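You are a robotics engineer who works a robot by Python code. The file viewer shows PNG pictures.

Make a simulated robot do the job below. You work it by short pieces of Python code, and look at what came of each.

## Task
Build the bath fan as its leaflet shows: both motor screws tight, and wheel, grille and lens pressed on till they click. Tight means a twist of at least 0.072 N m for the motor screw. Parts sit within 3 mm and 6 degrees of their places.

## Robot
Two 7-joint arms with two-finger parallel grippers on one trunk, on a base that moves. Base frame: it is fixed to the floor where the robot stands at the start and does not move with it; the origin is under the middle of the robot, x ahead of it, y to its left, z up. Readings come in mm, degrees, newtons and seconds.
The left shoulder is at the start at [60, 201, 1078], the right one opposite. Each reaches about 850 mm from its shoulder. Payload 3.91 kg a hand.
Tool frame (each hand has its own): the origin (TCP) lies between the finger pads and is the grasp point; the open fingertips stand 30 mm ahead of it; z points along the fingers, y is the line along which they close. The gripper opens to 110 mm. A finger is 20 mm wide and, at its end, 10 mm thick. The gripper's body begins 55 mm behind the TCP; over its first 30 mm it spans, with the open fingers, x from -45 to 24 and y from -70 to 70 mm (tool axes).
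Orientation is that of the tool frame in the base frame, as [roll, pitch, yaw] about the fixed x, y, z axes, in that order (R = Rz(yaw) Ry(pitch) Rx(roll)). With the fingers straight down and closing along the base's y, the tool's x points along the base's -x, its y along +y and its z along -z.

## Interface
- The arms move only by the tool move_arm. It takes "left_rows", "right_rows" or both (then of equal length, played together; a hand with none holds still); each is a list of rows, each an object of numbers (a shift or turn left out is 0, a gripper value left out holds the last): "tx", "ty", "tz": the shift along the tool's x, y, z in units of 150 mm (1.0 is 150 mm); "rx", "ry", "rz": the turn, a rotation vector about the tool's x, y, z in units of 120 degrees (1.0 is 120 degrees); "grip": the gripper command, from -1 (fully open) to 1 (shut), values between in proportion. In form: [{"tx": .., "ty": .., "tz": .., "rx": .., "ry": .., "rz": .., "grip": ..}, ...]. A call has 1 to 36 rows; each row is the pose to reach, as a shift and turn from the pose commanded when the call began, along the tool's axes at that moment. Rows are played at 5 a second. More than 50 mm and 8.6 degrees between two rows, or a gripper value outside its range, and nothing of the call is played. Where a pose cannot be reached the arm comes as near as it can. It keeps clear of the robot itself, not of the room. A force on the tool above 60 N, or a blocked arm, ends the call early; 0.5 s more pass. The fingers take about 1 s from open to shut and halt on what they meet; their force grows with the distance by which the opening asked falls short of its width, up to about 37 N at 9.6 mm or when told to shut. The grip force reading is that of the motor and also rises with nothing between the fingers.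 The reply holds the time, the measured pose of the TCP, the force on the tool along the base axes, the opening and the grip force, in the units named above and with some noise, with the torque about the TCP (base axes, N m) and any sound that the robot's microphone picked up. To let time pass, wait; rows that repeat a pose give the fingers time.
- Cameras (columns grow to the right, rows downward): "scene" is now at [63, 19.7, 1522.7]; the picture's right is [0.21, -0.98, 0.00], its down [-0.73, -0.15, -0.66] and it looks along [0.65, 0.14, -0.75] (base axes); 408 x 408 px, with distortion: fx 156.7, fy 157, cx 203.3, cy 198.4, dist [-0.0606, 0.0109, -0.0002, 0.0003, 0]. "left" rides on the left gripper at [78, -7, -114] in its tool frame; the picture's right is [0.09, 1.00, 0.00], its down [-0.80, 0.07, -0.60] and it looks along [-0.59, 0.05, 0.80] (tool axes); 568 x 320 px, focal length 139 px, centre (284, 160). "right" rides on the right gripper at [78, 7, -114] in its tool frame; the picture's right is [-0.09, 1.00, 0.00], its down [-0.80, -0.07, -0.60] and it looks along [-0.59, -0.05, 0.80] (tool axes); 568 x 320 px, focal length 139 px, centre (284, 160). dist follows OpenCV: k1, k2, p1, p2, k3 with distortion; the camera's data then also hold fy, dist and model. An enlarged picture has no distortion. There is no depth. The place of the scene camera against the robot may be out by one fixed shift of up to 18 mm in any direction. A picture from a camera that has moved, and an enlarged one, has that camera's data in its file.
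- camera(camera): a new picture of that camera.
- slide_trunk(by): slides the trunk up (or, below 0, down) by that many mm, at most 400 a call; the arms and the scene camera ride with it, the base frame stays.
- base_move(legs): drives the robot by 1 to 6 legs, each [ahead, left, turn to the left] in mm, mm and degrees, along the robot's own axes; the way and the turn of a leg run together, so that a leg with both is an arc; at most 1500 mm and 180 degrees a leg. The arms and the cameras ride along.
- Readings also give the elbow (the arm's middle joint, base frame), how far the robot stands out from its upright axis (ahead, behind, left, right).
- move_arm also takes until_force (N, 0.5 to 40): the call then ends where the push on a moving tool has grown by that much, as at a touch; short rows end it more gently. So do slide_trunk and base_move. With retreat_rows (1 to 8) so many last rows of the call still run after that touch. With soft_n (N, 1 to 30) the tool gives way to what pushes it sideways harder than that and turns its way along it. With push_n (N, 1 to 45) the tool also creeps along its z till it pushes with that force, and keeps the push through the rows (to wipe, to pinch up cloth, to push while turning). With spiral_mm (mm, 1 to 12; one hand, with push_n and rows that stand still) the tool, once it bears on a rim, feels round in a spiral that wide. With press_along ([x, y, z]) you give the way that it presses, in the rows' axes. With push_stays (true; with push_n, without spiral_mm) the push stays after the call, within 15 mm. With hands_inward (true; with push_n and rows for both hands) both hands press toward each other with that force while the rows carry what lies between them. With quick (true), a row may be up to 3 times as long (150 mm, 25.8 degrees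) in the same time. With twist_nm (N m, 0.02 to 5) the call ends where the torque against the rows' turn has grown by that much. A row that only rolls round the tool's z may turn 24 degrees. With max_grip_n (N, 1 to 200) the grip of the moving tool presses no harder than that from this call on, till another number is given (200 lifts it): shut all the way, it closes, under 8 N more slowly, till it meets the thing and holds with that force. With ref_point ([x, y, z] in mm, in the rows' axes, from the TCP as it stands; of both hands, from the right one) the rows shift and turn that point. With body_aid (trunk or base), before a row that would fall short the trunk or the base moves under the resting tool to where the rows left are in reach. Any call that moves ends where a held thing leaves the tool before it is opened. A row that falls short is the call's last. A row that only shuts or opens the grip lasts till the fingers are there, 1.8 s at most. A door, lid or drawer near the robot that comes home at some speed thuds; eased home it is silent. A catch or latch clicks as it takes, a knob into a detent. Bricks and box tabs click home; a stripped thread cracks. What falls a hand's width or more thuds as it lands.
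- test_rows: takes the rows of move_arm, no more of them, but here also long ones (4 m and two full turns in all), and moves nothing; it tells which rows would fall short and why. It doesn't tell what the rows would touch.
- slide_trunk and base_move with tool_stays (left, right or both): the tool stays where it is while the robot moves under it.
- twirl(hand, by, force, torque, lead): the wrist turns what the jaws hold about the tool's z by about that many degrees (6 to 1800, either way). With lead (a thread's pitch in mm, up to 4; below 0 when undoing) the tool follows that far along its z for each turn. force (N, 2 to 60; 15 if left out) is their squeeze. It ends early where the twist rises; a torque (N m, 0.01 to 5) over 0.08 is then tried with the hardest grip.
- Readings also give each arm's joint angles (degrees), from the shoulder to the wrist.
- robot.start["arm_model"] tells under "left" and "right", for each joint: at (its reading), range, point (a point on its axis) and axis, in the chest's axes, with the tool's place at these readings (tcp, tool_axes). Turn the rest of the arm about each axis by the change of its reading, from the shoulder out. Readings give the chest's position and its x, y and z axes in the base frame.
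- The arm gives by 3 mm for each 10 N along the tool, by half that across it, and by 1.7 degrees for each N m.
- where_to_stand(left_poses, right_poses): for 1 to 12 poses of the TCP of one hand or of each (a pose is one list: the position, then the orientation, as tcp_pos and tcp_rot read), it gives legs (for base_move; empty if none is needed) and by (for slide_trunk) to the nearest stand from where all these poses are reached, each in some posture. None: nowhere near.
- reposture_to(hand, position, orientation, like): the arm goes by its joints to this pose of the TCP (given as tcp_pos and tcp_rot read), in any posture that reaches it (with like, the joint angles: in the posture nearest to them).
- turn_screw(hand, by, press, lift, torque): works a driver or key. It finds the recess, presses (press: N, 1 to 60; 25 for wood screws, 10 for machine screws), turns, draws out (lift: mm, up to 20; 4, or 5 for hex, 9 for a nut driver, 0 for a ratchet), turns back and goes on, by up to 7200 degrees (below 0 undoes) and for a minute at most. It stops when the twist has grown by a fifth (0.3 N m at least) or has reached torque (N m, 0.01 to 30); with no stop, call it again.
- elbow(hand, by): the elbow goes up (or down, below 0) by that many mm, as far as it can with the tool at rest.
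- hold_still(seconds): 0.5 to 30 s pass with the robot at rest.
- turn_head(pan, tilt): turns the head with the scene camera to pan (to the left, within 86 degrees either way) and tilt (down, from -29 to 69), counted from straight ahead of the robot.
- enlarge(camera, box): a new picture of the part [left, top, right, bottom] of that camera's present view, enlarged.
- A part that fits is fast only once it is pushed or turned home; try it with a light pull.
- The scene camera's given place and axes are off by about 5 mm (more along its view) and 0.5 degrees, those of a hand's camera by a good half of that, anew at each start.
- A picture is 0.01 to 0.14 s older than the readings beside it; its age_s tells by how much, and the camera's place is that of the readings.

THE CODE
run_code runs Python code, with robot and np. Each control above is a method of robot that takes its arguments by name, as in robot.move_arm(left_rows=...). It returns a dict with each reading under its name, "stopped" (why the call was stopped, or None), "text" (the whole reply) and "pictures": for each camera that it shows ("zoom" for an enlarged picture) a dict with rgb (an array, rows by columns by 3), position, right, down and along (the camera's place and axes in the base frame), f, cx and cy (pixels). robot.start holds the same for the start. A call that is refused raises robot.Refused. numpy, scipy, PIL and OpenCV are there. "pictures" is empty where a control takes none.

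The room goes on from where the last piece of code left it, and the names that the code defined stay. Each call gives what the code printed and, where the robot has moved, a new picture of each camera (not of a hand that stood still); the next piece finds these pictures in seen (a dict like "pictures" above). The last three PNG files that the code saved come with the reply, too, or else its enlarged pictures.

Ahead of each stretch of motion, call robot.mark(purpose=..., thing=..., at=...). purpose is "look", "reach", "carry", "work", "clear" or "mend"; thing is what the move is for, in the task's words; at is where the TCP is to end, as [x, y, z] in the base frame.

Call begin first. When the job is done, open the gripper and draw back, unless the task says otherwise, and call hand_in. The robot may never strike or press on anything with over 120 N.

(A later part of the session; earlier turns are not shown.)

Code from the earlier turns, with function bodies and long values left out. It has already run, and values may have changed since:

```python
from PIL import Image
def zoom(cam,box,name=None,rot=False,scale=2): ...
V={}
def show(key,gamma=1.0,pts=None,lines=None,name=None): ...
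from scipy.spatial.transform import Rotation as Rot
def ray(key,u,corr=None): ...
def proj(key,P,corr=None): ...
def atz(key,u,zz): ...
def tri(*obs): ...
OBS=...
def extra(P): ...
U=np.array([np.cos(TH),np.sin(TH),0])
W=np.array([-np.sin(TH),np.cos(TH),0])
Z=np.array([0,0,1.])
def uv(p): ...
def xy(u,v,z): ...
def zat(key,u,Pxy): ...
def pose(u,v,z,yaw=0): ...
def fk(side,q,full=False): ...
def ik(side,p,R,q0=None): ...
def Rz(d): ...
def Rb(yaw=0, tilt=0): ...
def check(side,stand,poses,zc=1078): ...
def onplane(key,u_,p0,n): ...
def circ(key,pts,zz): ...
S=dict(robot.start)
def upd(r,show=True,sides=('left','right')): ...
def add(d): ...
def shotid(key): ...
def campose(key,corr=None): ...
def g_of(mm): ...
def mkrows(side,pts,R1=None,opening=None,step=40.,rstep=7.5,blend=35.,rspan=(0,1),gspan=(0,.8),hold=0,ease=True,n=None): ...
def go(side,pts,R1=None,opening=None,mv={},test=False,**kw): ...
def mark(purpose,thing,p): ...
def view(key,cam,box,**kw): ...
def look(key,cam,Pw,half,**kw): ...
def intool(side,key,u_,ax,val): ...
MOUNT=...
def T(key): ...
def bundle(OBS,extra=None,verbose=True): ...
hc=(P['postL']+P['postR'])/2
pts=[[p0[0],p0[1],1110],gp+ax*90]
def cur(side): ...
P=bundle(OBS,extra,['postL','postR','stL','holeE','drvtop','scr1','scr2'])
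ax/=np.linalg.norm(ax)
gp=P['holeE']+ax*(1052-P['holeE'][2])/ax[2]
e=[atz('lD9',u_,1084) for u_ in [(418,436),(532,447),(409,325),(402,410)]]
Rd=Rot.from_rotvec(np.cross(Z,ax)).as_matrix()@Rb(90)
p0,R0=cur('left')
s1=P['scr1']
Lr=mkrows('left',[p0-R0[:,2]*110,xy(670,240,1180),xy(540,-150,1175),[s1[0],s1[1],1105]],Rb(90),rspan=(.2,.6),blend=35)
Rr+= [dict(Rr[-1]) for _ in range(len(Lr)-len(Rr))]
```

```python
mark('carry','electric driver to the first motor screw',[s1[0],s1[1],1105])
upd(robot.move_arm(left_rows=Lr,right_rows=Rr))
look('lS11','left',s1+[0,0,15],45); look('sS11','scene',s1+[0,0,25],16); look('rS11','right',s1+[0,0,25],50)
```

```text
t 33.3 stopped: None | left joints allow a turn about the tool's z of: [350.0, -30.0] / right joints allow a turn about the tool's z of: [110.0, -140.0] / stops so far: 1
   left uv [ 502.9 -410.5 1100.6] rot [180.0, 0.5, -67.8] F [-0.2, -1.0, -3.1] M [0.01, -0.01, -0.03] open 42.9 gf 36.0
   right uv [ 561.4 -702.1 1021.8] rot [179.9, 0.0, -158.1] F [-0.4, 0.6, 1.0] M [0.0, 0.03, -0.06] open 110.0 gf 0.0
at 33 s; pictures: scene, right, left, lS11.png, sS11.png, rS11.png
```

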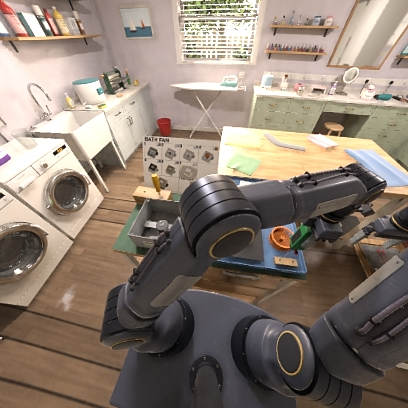

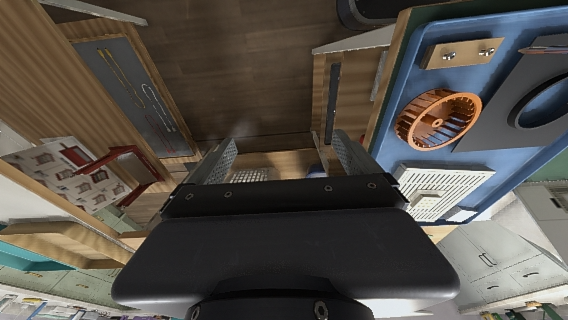

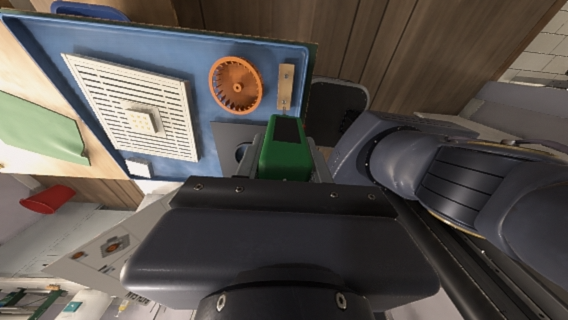

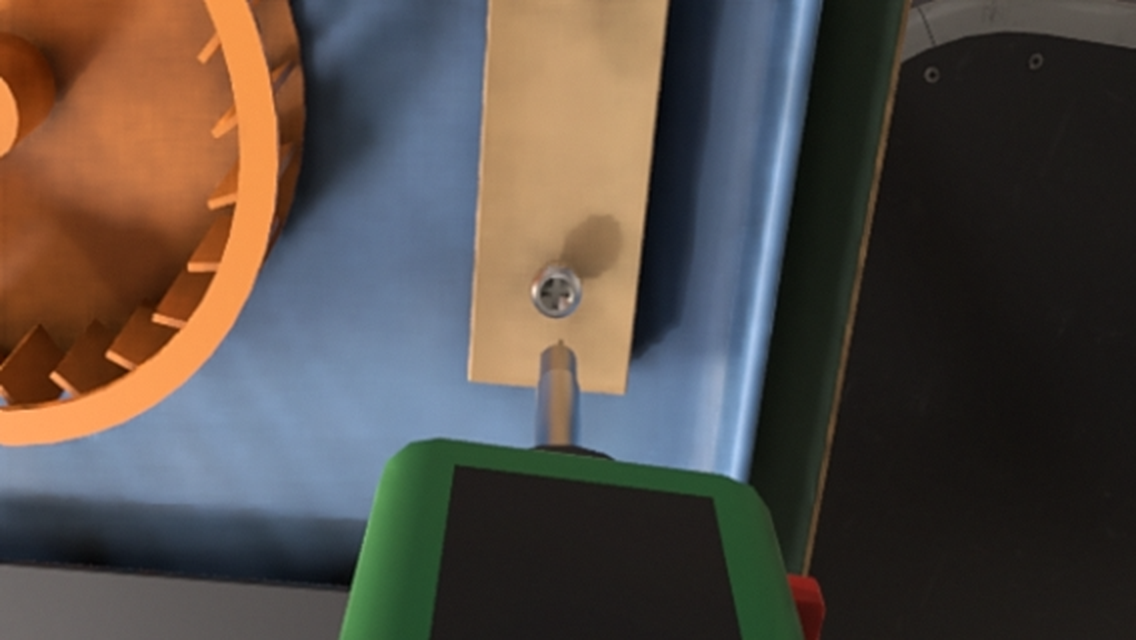

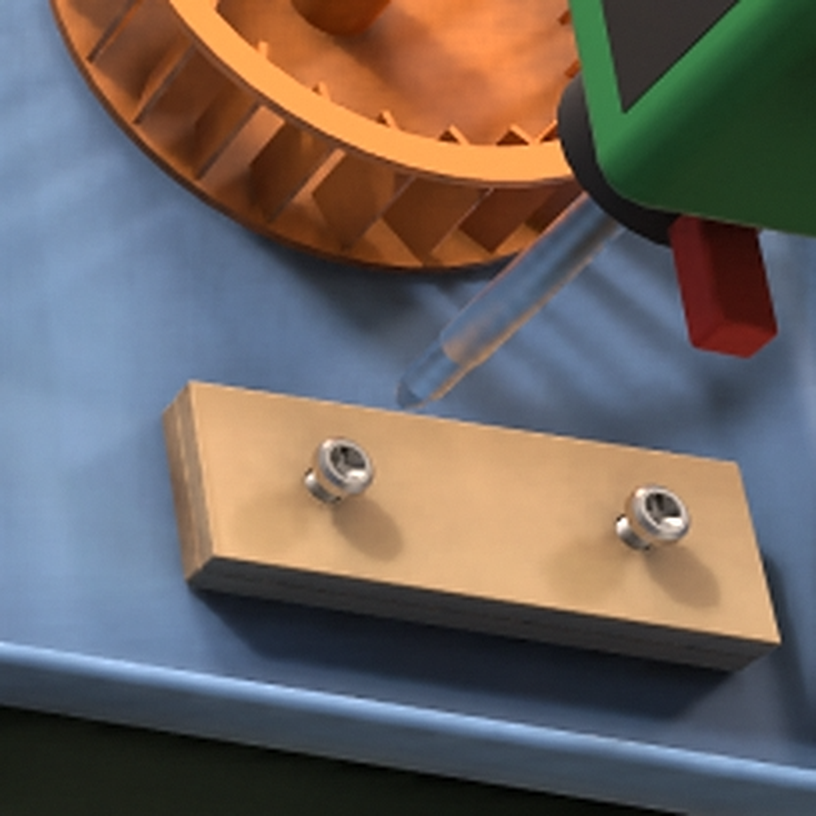

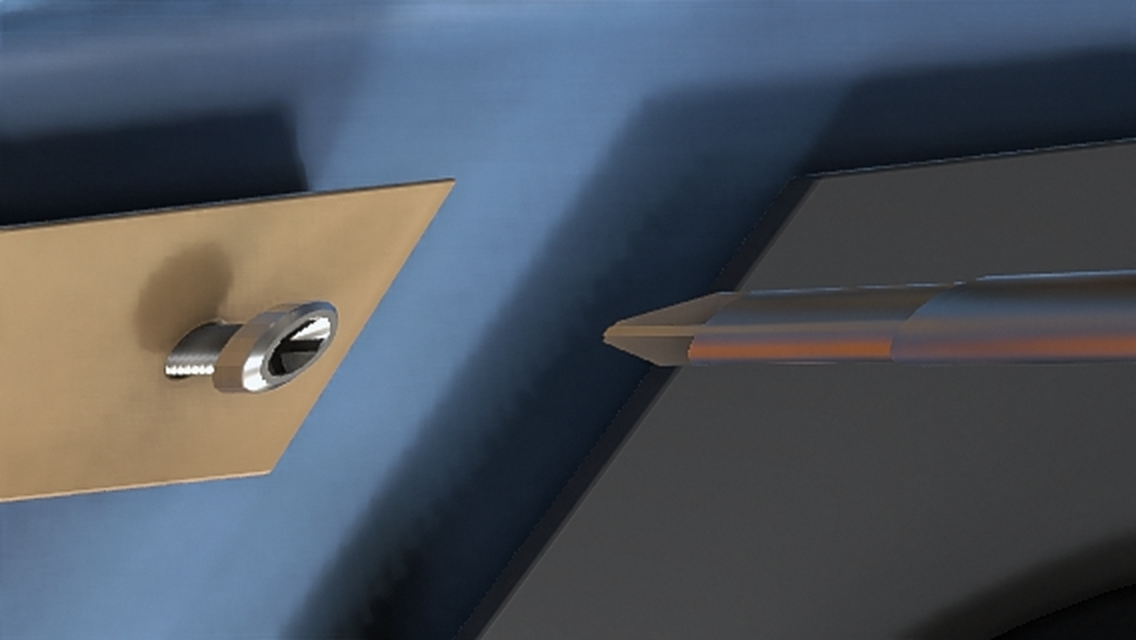

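```python
add({'scr1':[('lS11',(556,293)),('sS11',(347,462)),('rS11',(298,346))],'scr2':[('sS11',(664,511))],
'sbNR':[('sS11',(781,642))],'sbFR':[('sS11',(737,462))],
'sbNL':[('lS11',(625,395)),('sS11',(213,556)),('rS11',(456,180))],'sbFL':[('lS11',(469,381)),('sS11',(190,380)),('rS11',(270,473))],
'tip11':[('lS11',(559.5,346)),('sS11',(402,407)),('rS11',(604,335))]})
P=bundle(OBS,extra,['postL','postR','scr1','scr2','tip11','sbNL','sbFL'])
p0,R0=cur('left'); TIP=R0.T@(P['tip11']-p0); print(uv(p0),TIP,uv(R0[:,2]*100))
print(uv(tri(('sS11',(402,407)),('rS11',(604,335)))[0]))
def plane(key,a,b):
    n=np.cross(ray(key,a)[1],ray(key,b)[1]); return n/np.linalg.norm(n)
N=np.array([plane('lS11',(559.5,346),(557,445)),plane('sS11',(402,407),(604,210)),plane('rS11',(604,335),(1130,316.5))])
a_=np.linalg.svd(N)[2][-1]; print(uv(a_*100*np.sign(a_[2])),np.linalg.svd(N)[1]*100)
```

```text
scene [-5.79, -1.56, 6.1, -0.08, -0.2, 0.13]
left [0.09, -3.17, -0.63, 0.05, -0.1, 0.2]
right [1.93, -0.05, 1.64, 0.27, -0.24, 0.06]
left0 [-1.1, -0.74, -0.51, 0.1, -0.06, -0.02]
left1 [-0.18, 0.32, 1.01, -0.06, 0.0, 0.03]
left@16.8 [0.72, 0.9, -0.34, 0.02, 0.01, 0.01]
left@24.4 [-0.38, -0.48, -0.21, 0.03, -0.02, -0.01]
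left@33.3 [0.13, 0.28, 0.14, -0.02, 0.01, 0.01]
left@9.2 [0.3, 0.09, 1.06, -0.09, 0.03, 0.01]
right0 [-0.28, 0.9, 0.39, -0.01, -0.05, -0.03]
right1 [0.73, 0.46, -0.33, -0.01, 0.02, 0.02]
right@16.8 [0.04, -0.05, -0.09, 0.01, 0.01, 0.05]
right@33.3 [-0.2, -0.52, -0.05, 0.01, -0.0, -0.04]
scene0 [0.51, 0.56, -0.41, -0.01, 0.01, -0.02]
scene1 [-0.35, -0.55, 0.27, -0.01, -0.01, -0.02]
scene@16.8 [-0.16, -0.03, 0.33, -0.02, 0.01, 0.04]
scene@24.4 [0.08, 0.14, -0.27, 0.01, 0.01, 0.02]
scene@33.3 [-0.09, -0.13, 0.09, 0.02, -0.03, -0.01]
postL [577.6 183.7 894.6] [0.2, 0.0, 0.5, 0.1, 0.2, 0.4, 0.2]
postR [577.5  39.8 894.7] [0.1, 0.2, 0.1, 0.2, 0.3, 0.4]
scr1 [ 502.9 -407.1  889.7] [0.3, 0.2, 0.4, 0.8, 0.3, 0.2, 0.2, 0.2]
scr2 [ 502.9 -457.1  889.9] [0.2, 0.1, 0.3, 0.4, 0.0, 0.1]
tip11 [ 502.5 -405.8  916.5] [0.0, 0.3, 0.3]
sbNL [ 488.1 -387.1  878.5] [0.1, 0.1, 0.1]
sbFL [ 517.8 -387.3  878.8] [0.1, 0.2, 0.1]
[ 503.4 -410.  1101.5] [ -2.5   0.8 185. ] [  -0.1    0.9 -100. ]
[ 502.4 -405.8  916.4]
[  0.2   0.  100. ] [161.5  62.6   1.1]
at 33 s; pictures: none, as the robot has not moved
```

```python
def rel(side,d,mv={},step=8,hold=0,R=None):
    p0,R0=cur(side); return go(side,[p0+d],None if R is None else R@R0,step=step,mv=mv,hold=hold)
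d=P['scr1']+[0,0,6]-P['tip11']
mark('reach','first motor screw',p0+d)
rel('left',d)
s1=P['scr1']
def three(n,s,hs=(30,10,35),pts=None):
    look('lS%d'%n,'left',s,hs[0]); look('sS%d'%n,'scene',s,hs[1]); look('rS%d'%n,'right',s,hs[2])
three(12,s1+[0,0,5])
```

```text
t 34.4 stopped: None | left joints allow a turn about the tool's z of: [350.0, -40.0] / stops so far: 1
   left uv [ 503.8 -410.3 1080.3] rot [180.0, 0.5, -67.8] F [-0.3, -0.2, -3.5] M [-0.02, -0.01, 0.0] open 42.9 gf 36.1
at 34 s; pictures: scene, left, lS12.png, sS12.png, rS12.png
```

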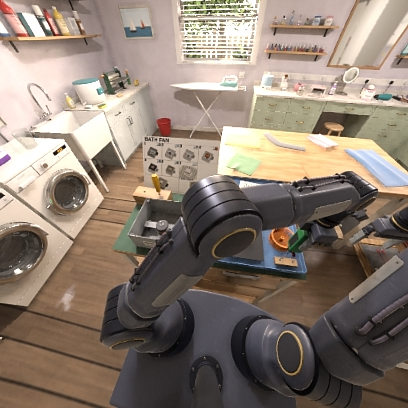

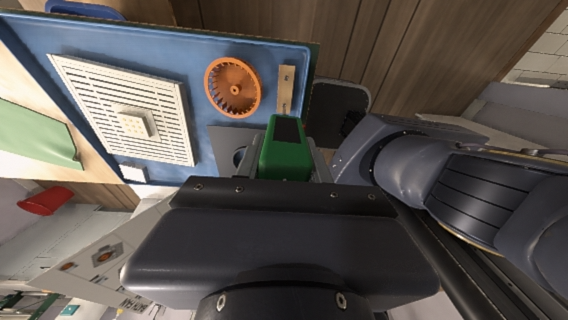

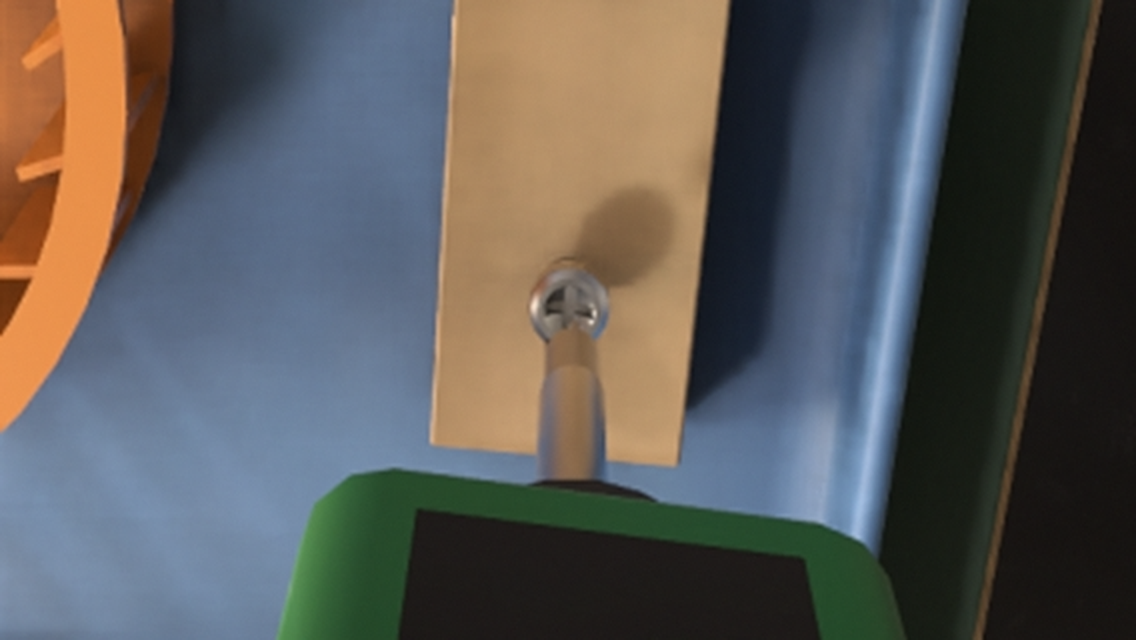

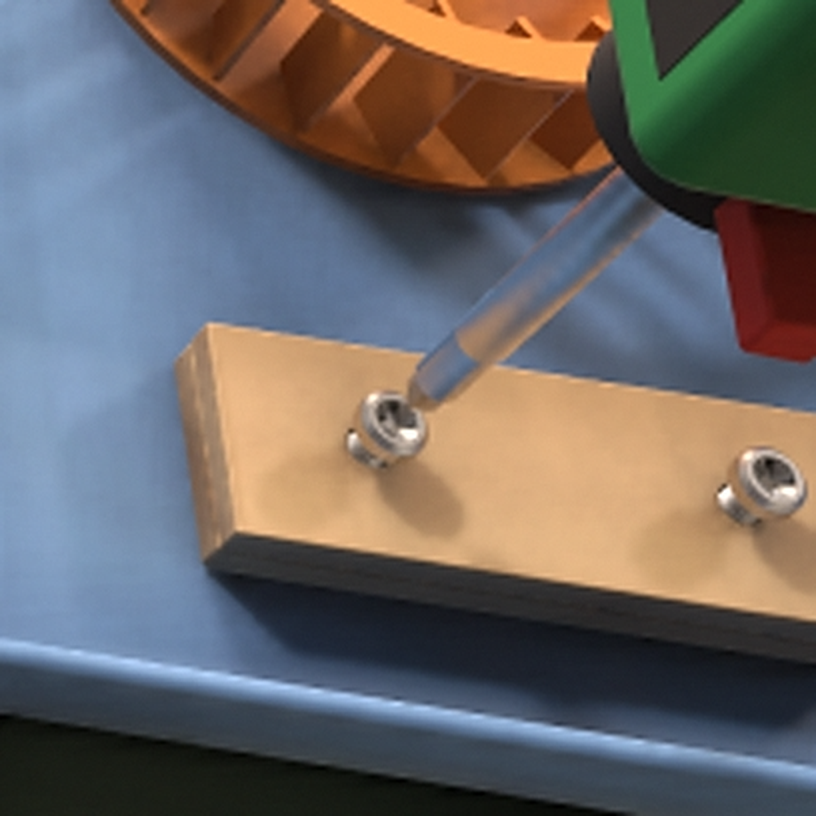

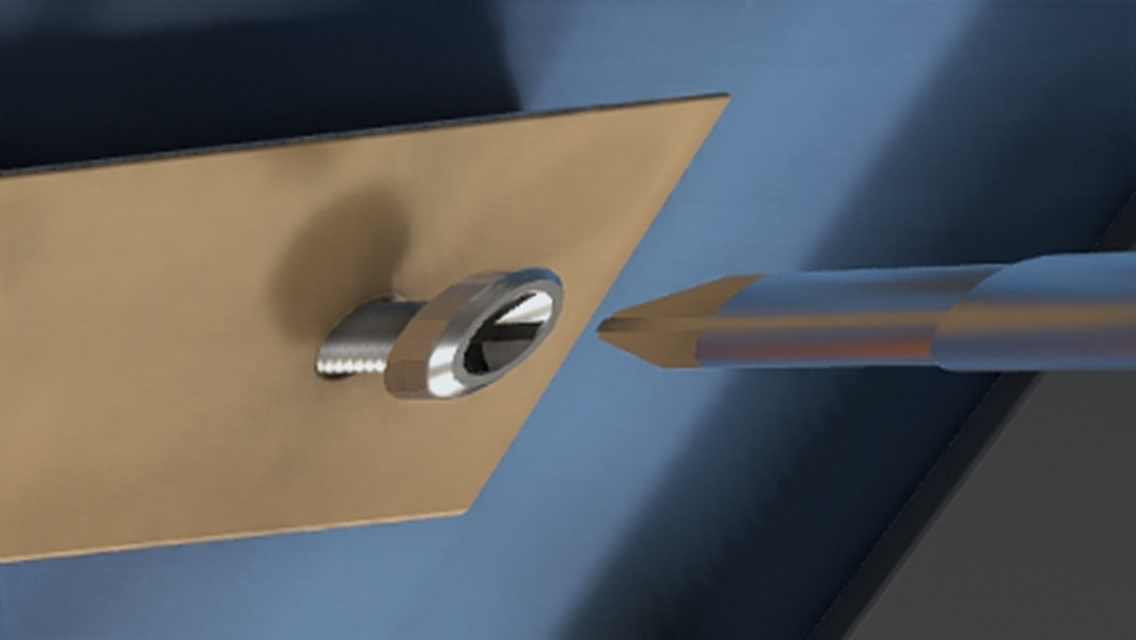

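```python
h=tri(('lS12',(569,309)),('sS12',(396,419)),('rS12',(507,333)))[0]; t=tri(('lS12',(573,326)),('sS12',(411,405)),('rS12',(598,328)))[0]
print(uv(t-h)); PICK1=cur('left')
mark('work','first motor screw',PICK1[0]+[0,0,12])
r=robot.turn_screw(hand='left',by=360,press=6,lift=20); upd(r,sides=('left',))
three(13,s1+[0,0,10],(30,12,50))
```

```text
[-0.3  0.2  6.1]
t 126.4 stopped: the bit has found no recess | stops so far: 1 / turned: 0.0 / stopped: the bit has found no recess
   left uv [ 500.8 -412.4 1072.7] rot [180.0, 0.2, -133.8] F [0.0, 0.1, -3.8] M [-0.02, 0.01, -0.02] open 41.9 gf 34.4
at 126 s; pictures: scene, left, lS13.png, sS13.png, rS13.png
```

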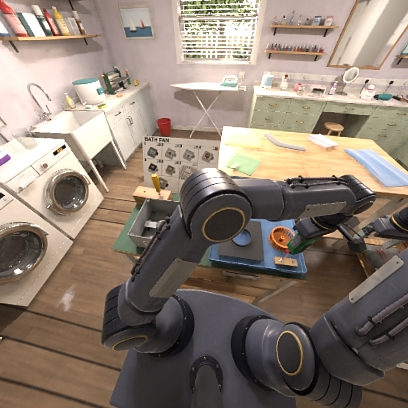

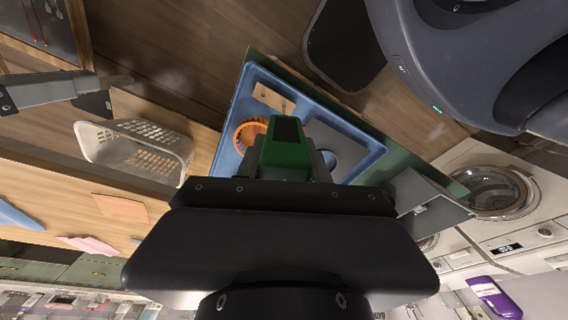

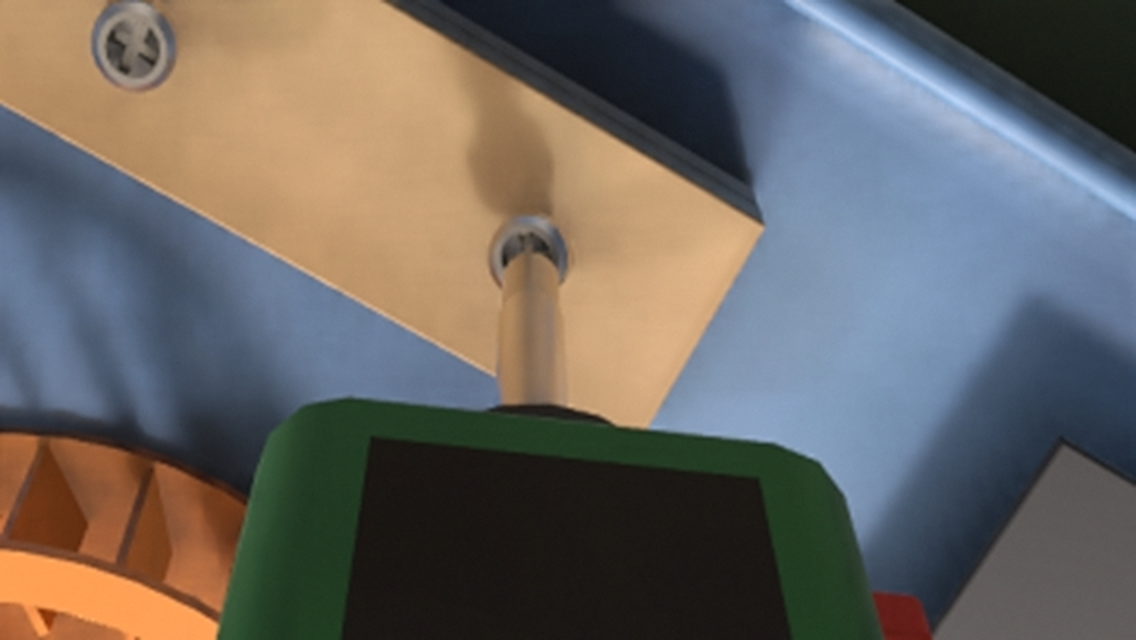

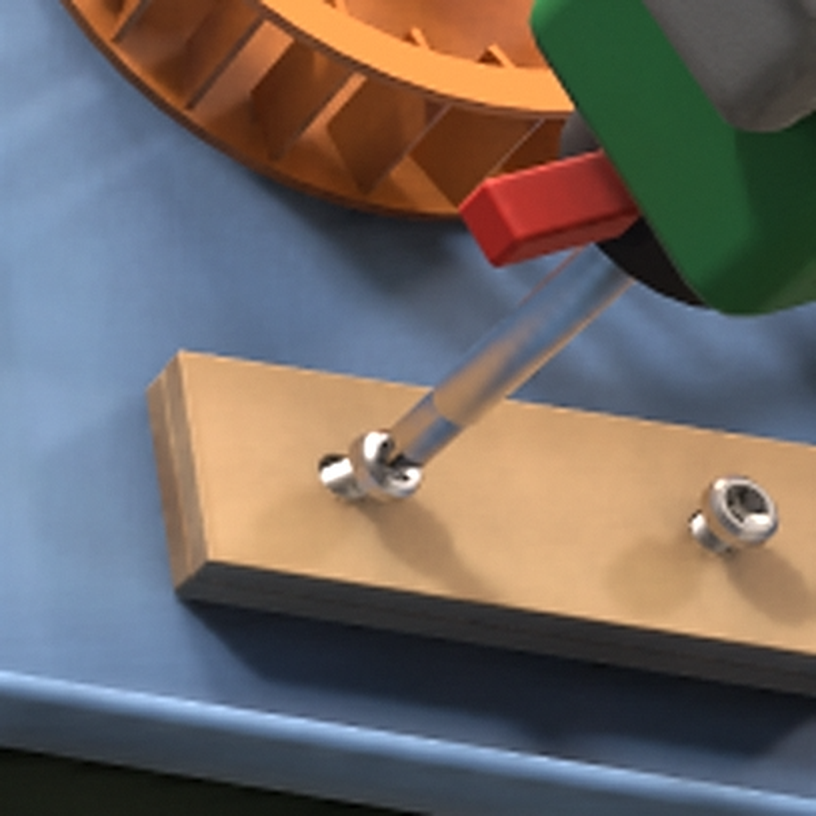

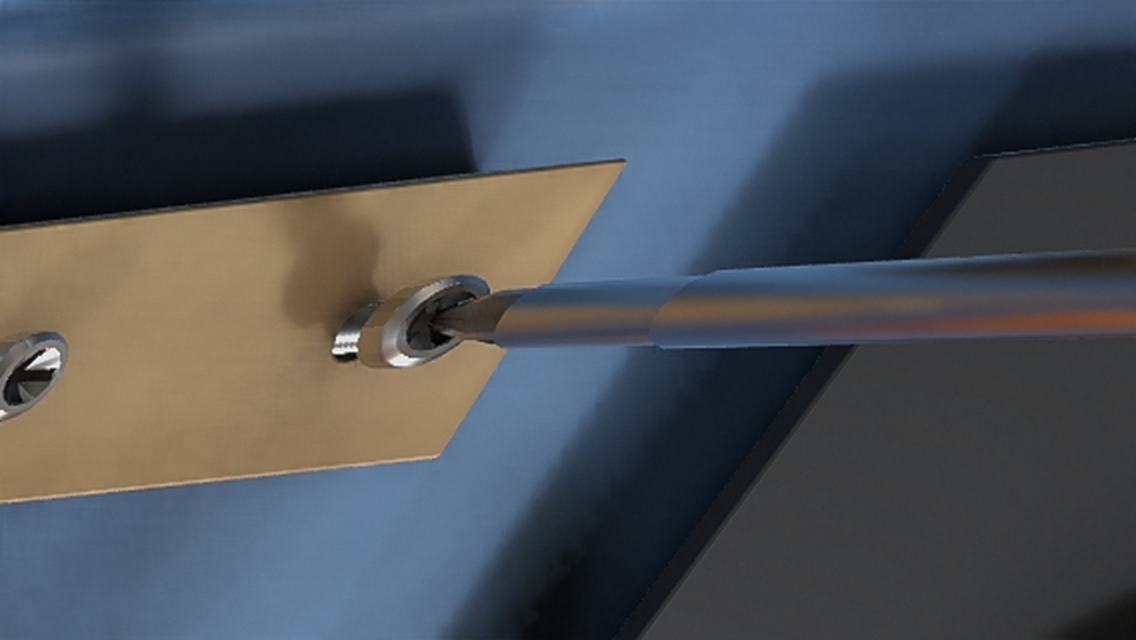

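```python
print(r['text'])
h=tri(('lS13',(529,256)),('sS13',(393,461)),('rS13',(442,320))); t=tri(('lS13',(531,251)),('sS13',(386,462)),('rS13',(430,322)))
print('head',uv(h[0]),h[1],'tip',uv(t[0]),t[1])
print('blk',uv(tri(('lS13',(764,226)),('sS13',(208,561)),('rS13',(626,160)))[0]),uv(P['sbNL']))
N=np.array([plane('lS13',(531,251),(533,400)),plane('sS13',(386,462),(604,268)),plane('rS13',(430,322),(1130,297))])
a_=np.linalg.svd(N)[2][-1]; print(uv(a_*100*np.sign(a_[2])),np.linalg.svd(N)[1]*100)
p0,R0=cur('left'); print(uv(p0),R0.T@(t[0]-p0))
print(atz(T('lS11'),(559.5,346),185),atz(T('lS12'),(573,326),185),atz(T('lS13'),(531,251),185))
print(atz(T('lS12'),(417,509),55),atz(T('lS13'),(372,436),55),atz(T('lS12'),(806,557),55),atz(T('lS13'),(760,477),55))
def crop(key,c,half,name,gamma=1.,size=800):
    a=V[key]['rgb']; a=(255*(a/255.)**gamma).astype(np.uint8)
    Image.fromarray(a).crop([int((c[0]-half)/2),int((c[1]-half)/2),int((c[0]+half)/2),int((c[1]+half)/2)]).resize((size,size),Image.BICUBIC).save(name)
crop('lS13',(530,260),80,'a.png',.7); crop('rS13',(440,320),130,'b.png',.6); crop('lS11',(556,320),80,'c.png',.8)
```

```text
time_s: 126.4
left_tcp_pos: [618.8, -194.8, 1072.7]
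left_tcp_rot: [180.0, 0.2, -133.8]
left_force: [0.0, 0.1, -3.8]
left_moment: [-0.02, 0.01, -0.02]
left_opening: 41.9
left_grip_force: 34.4
left_joint angles: [-56.8, 57.0, 5.0, 61.0, -14.5, 80.2, 91.9]
left_elbow: [399.0, 26.3, 1334.9]
right_tcp_pos: [783.6, -440.7, 1021.6]
right_tcp_rot: [179.9, 0.1, -157.9]
right_force: [-0.2, 0.6, 1.0]
right_moment: [-0.04, 0.01, 0.02]
right_opening: 110.0
right_grip_force: 0.0
right_joint angles: [5.8, 28.3, -43.9, 77.8, 5.3, 66.7, -48.0]
right_elbow: [522.2, -313.8, 1352.5]
trunk travel left (down, up): [-522.0, 68.0]
robot x, y, heading: [213.2, -82.5, 19.2]
stands out: [476.0, 287.0, 295.0, 595.0]
chest position: [214.1, -84.0, 1078.7]
chest axes: [[0.9446, 0.3283, -0.0019], [-0.3283, 0.9446, 0.0018], [0.0024, -0.0011, 1.0]]
head pan, tilt: [11.9, 48.5]
stops so far: 1
turned: 0.0
stopped: the bit has found no recess
head [ 501.6 -411.2  889.7] [1.1, 0.7, 1.1] tip [ 501.7 -410.9  888.2] [1.4, 0.7, 1.1]
blk [ 488.2 -388.1  878.7] [ 488.1 -387.1  878.5]
[ -0.8  -0.8 100. ] [133.2 110.7   0.7]
[ 500.6 -412.7 1072.6] [ -1.4   1.  184.4]
[ -1.3   0.9 185. ] [ -0.8   0.7 185. ] [ -0.9   0.3 185. ]
[ 22.5 -11.7  55. ] [ 22.3 -12.1  55. ] [21.4 13.8 55. ] [21.7 13.2 55. ]
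at 126 s; pictures: a.png, b.png, c.png
```

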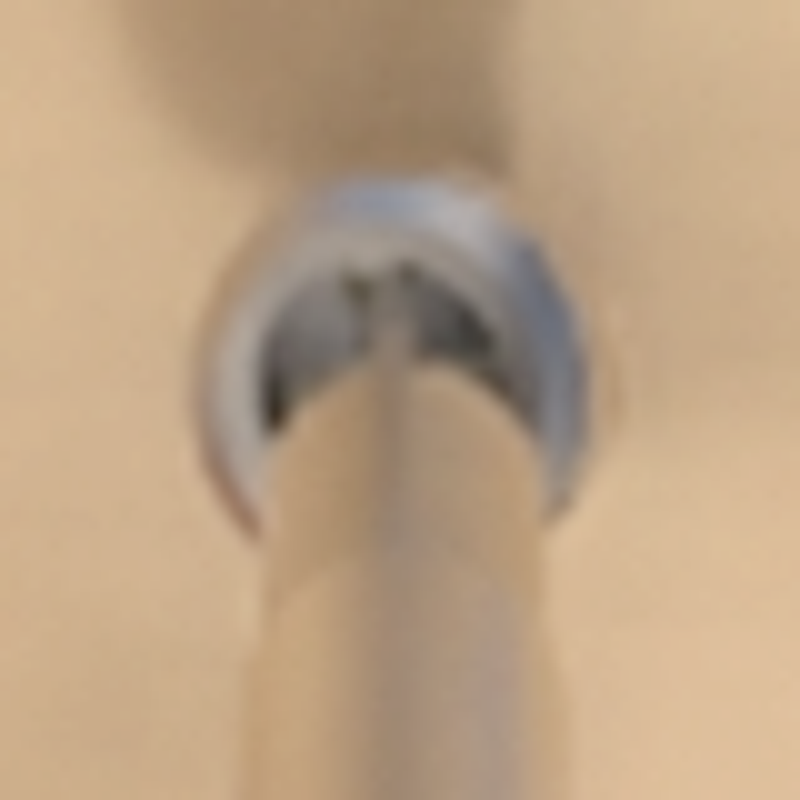

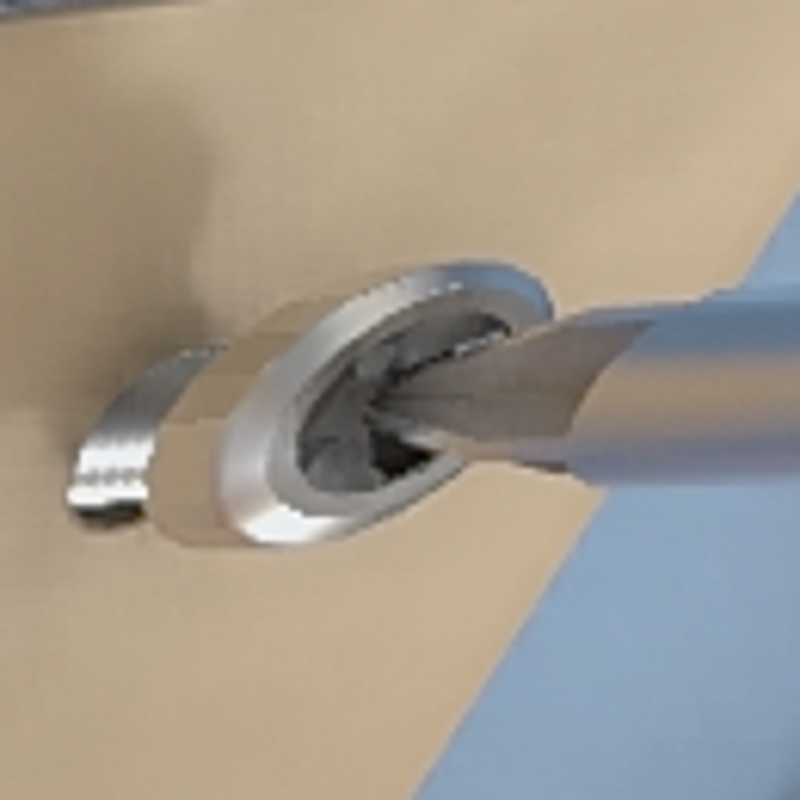

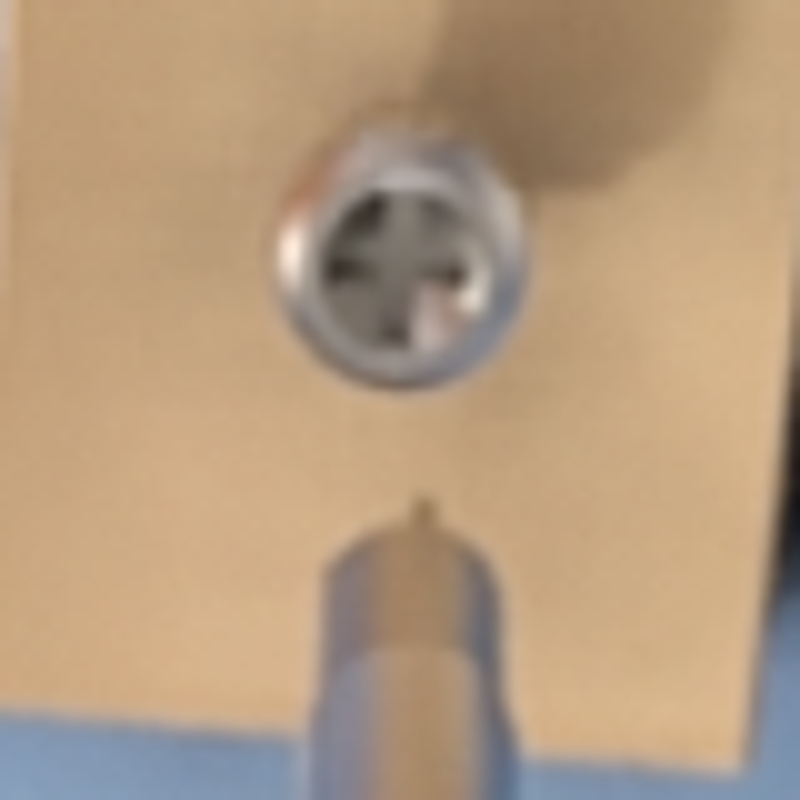

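```python
p0,R0=cur('left'); t=p0+1.3*U+2.9*W
mark('mend','first motor screw',t-[0,0,3])
go('left',[t-[0,0,0.3],t-[0,0,5]],None,step=1.5,blend=1,ease=False,mv=dict(until_force=4))
three(14,s1+[0,0,5],(30,12,35))
```

```text
t 128.3 stopped: stopped in row 6 (left hand): the force on the tool changed by as much as was asked; the commanded pose now lies on the row's line, as far along as the tool got | left joints allow a turn about the tool's z of: [280.0, -110.0] / stops so far: 1 / stopped in row 6 (left hand): the force on the tool changed by as much as was asked; the commanded pose now lies on the row's line, as far along as the tool got
   left uv [ 501.1 -411.3 1070.8] rot [179.9, 0.3, -133.8] F [0.0, 0.4, -2.2] M [-0.01, -0.02, 0.03] open 41.9 gf 34.4
at 128 s; pictures: scene, lS14.png, sS14.png, rS14.png
```

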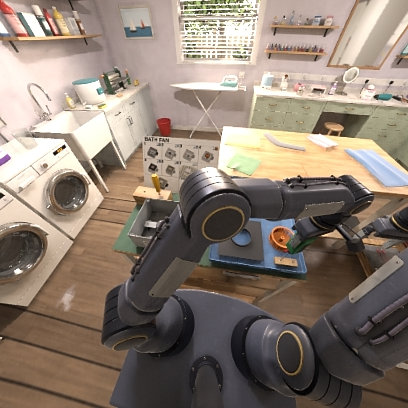

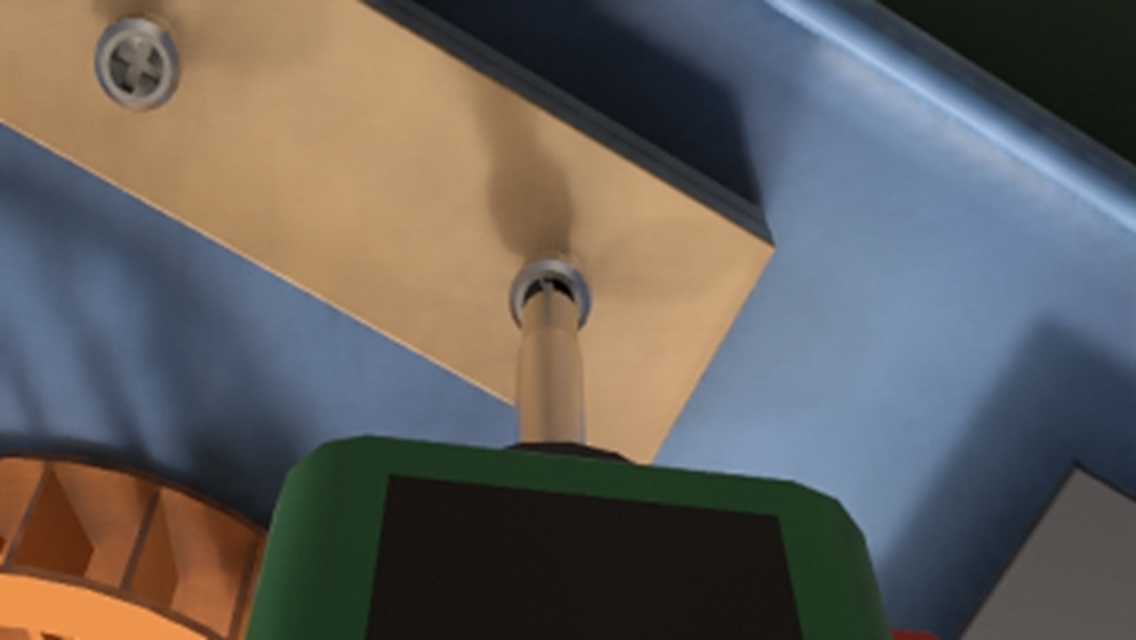

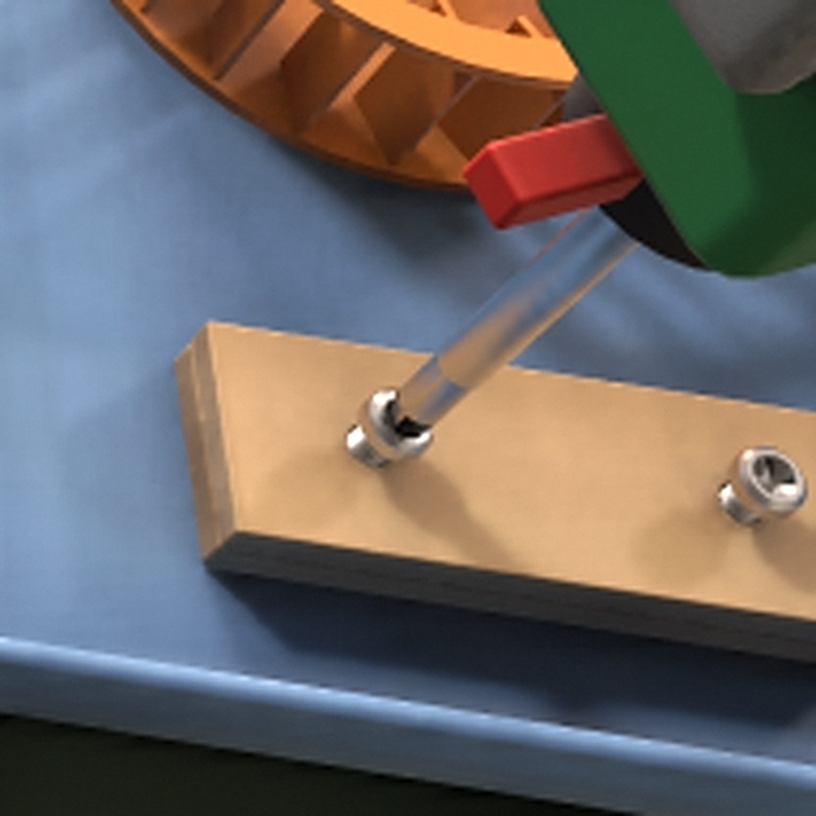

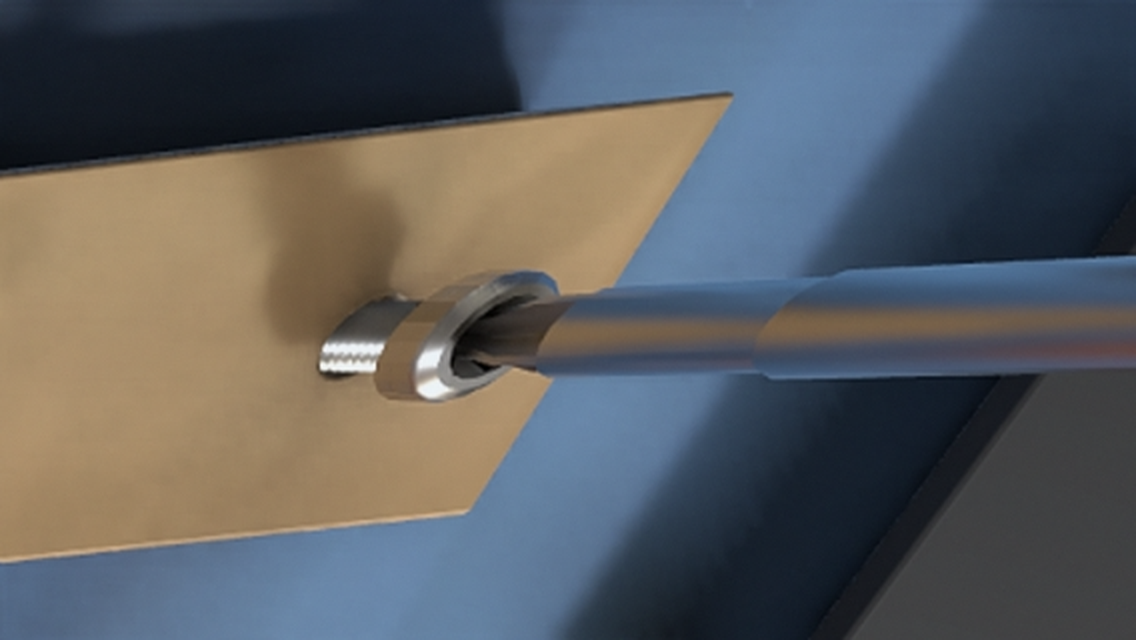

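```python
SEAT1=cur('left')
mark('carry','first motor screw',[P['postL'][0],P['postL'][1],1100])
rel('left',np.array([0,0,30.]),step=7)
three(15,s1+[0,0,20],(30,12,45))
```

```text
t 130.1 stopped: None | left joints allow a turn about the tool's z of: [280.0, -90.0] / stops so far: 1
   left uv [ 501.5 -410.  1100.7] rot [180.0, 0.2, -133.8] F [-0.3, 0.8, -3.0] M [-0.02, 0.01, 0.01] open 41.9 gf 34.5
at 130 s; pictures: scene, left, lS15.png, sS15.png, rS15.png
```

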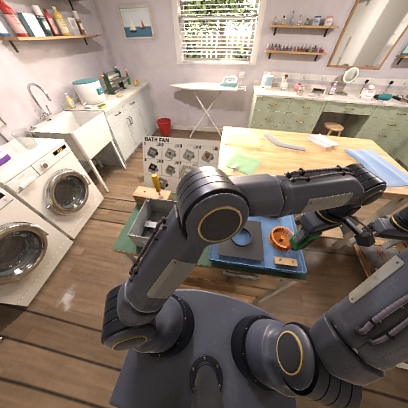

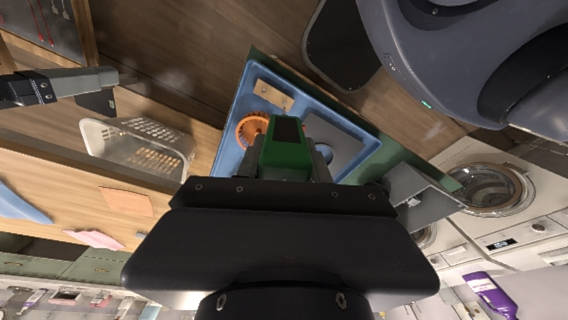

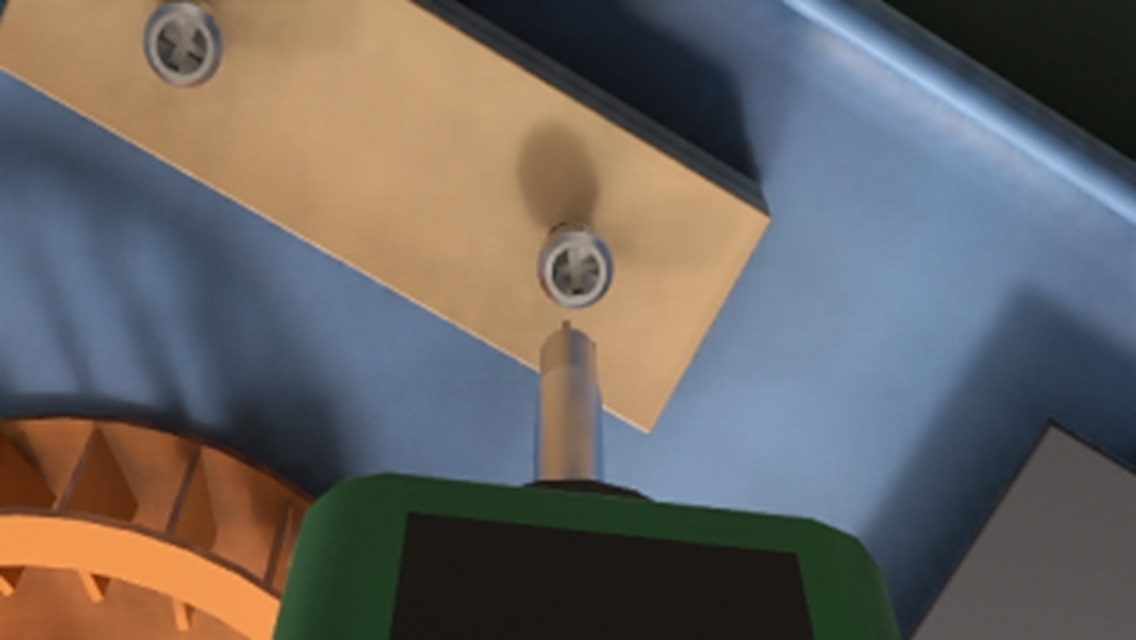

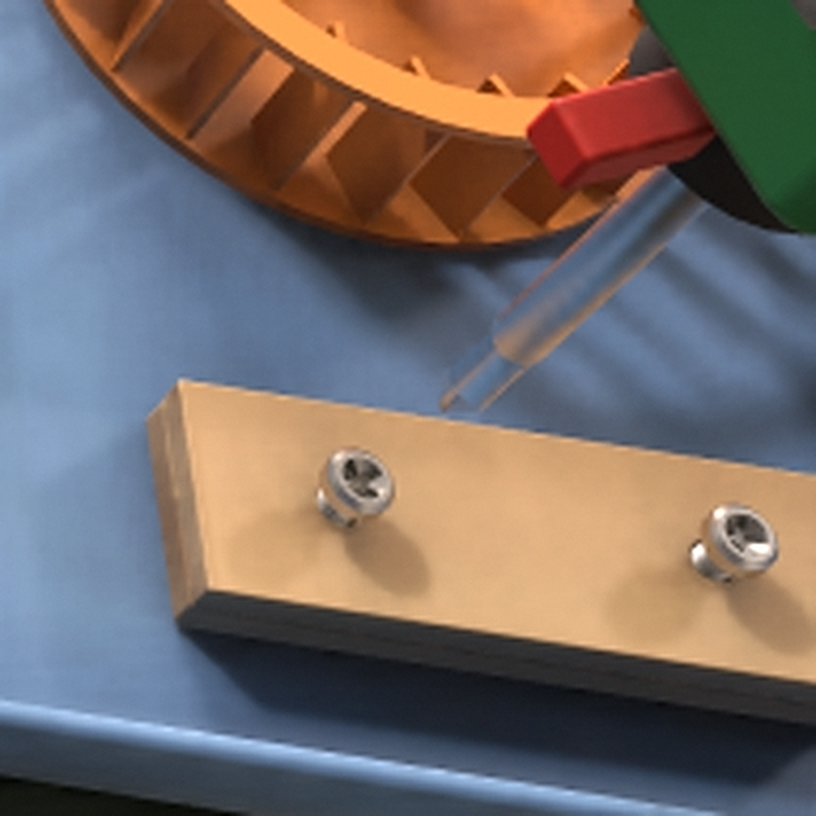

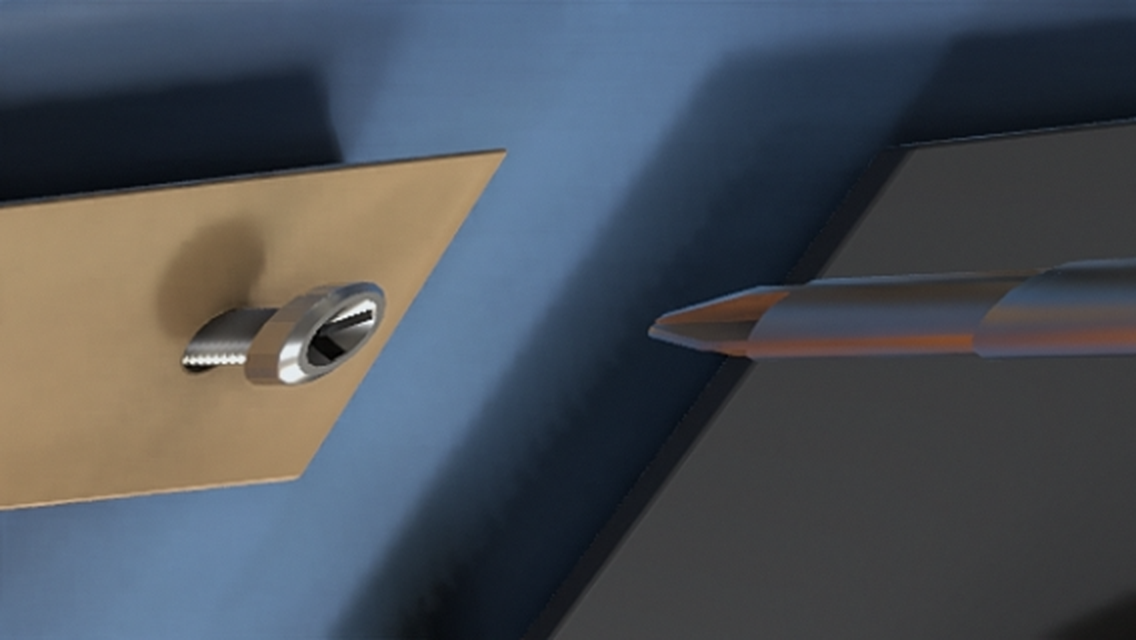

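```python
h=tri(('lS15',(576,271)),('sS15',(360,478)),('rS15',(343,331)))[0]; t=tri(('lS15',(566.5,331)),('sS15',(441,409)),('rS15',(648,331)))[0]
b=tri(('lS15',(771,217)),('sS15',(208,590)),('rS15',(506,150)))[0]
print(uv(h-b),uv(t-b),uv(P['scr1']-P['sbNL']))
aim=(h+b+P['scr1']-P['sbNL'])/2; d=aim-t; print(uv(d))
p0,R0=cur('left')
mark('mend','first motor screw',p0+d-[0,0,3.5])
go('left',[p0+d+[0,0,8],p0+d-[0,0,8]],None,step=3,blend=3,mv=dict(until_force=6.5))
look('rS16a','right',s1+[0,0,5],35)
rel('left',np.array([0,0,7.]),step=1.5)
look('rS16b','right',s1+[0,0,5],35); look('sS16b','scene',s1+[0,0,5],12)
```

```text
[ 14.4 -18.8  11.3] [ 14.7 -20.   37.4] [ 14.8 -20.   11.2]
[ -0.1   0.6 -26.2]
t 133.5 stopped: stopped in row 14 (left hand): the force on the tool changed by as much as was asked; the commanded pose now lies on the row's line, as far along as the tool got | left joints allow a turn about the tool's z of: [280.0, -110.0] / stops so far: 1 / stopped in row 14 (left hand): the force on the tool changed by as much as was asked; the commanded pose now lies on the row's line, as far along as the tool got
   left uv [ 501.9 -408.7 1071.4] rot [180.0, 0.3, -133.8] F [-0.9, 0.6, -2.0] M [-0.01, 0.0, 0.01] open 41.9 gf 34.7
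t 134.9 stopped: None | left joints allow a turn about the tool's z of: [280.0, -110.0] / stops so far: 1
   left uv [ 500.9 -409.5 1076.8] rot [180.0, 0.2, -133.8] F [0.3, 0.1, -1.0] M [0.0, 0.01, -0.03] open 41.9 gf 34.5
at 135 s; pictures: scene, left, rS16a.png, rS16b.png, sS16b.png
```

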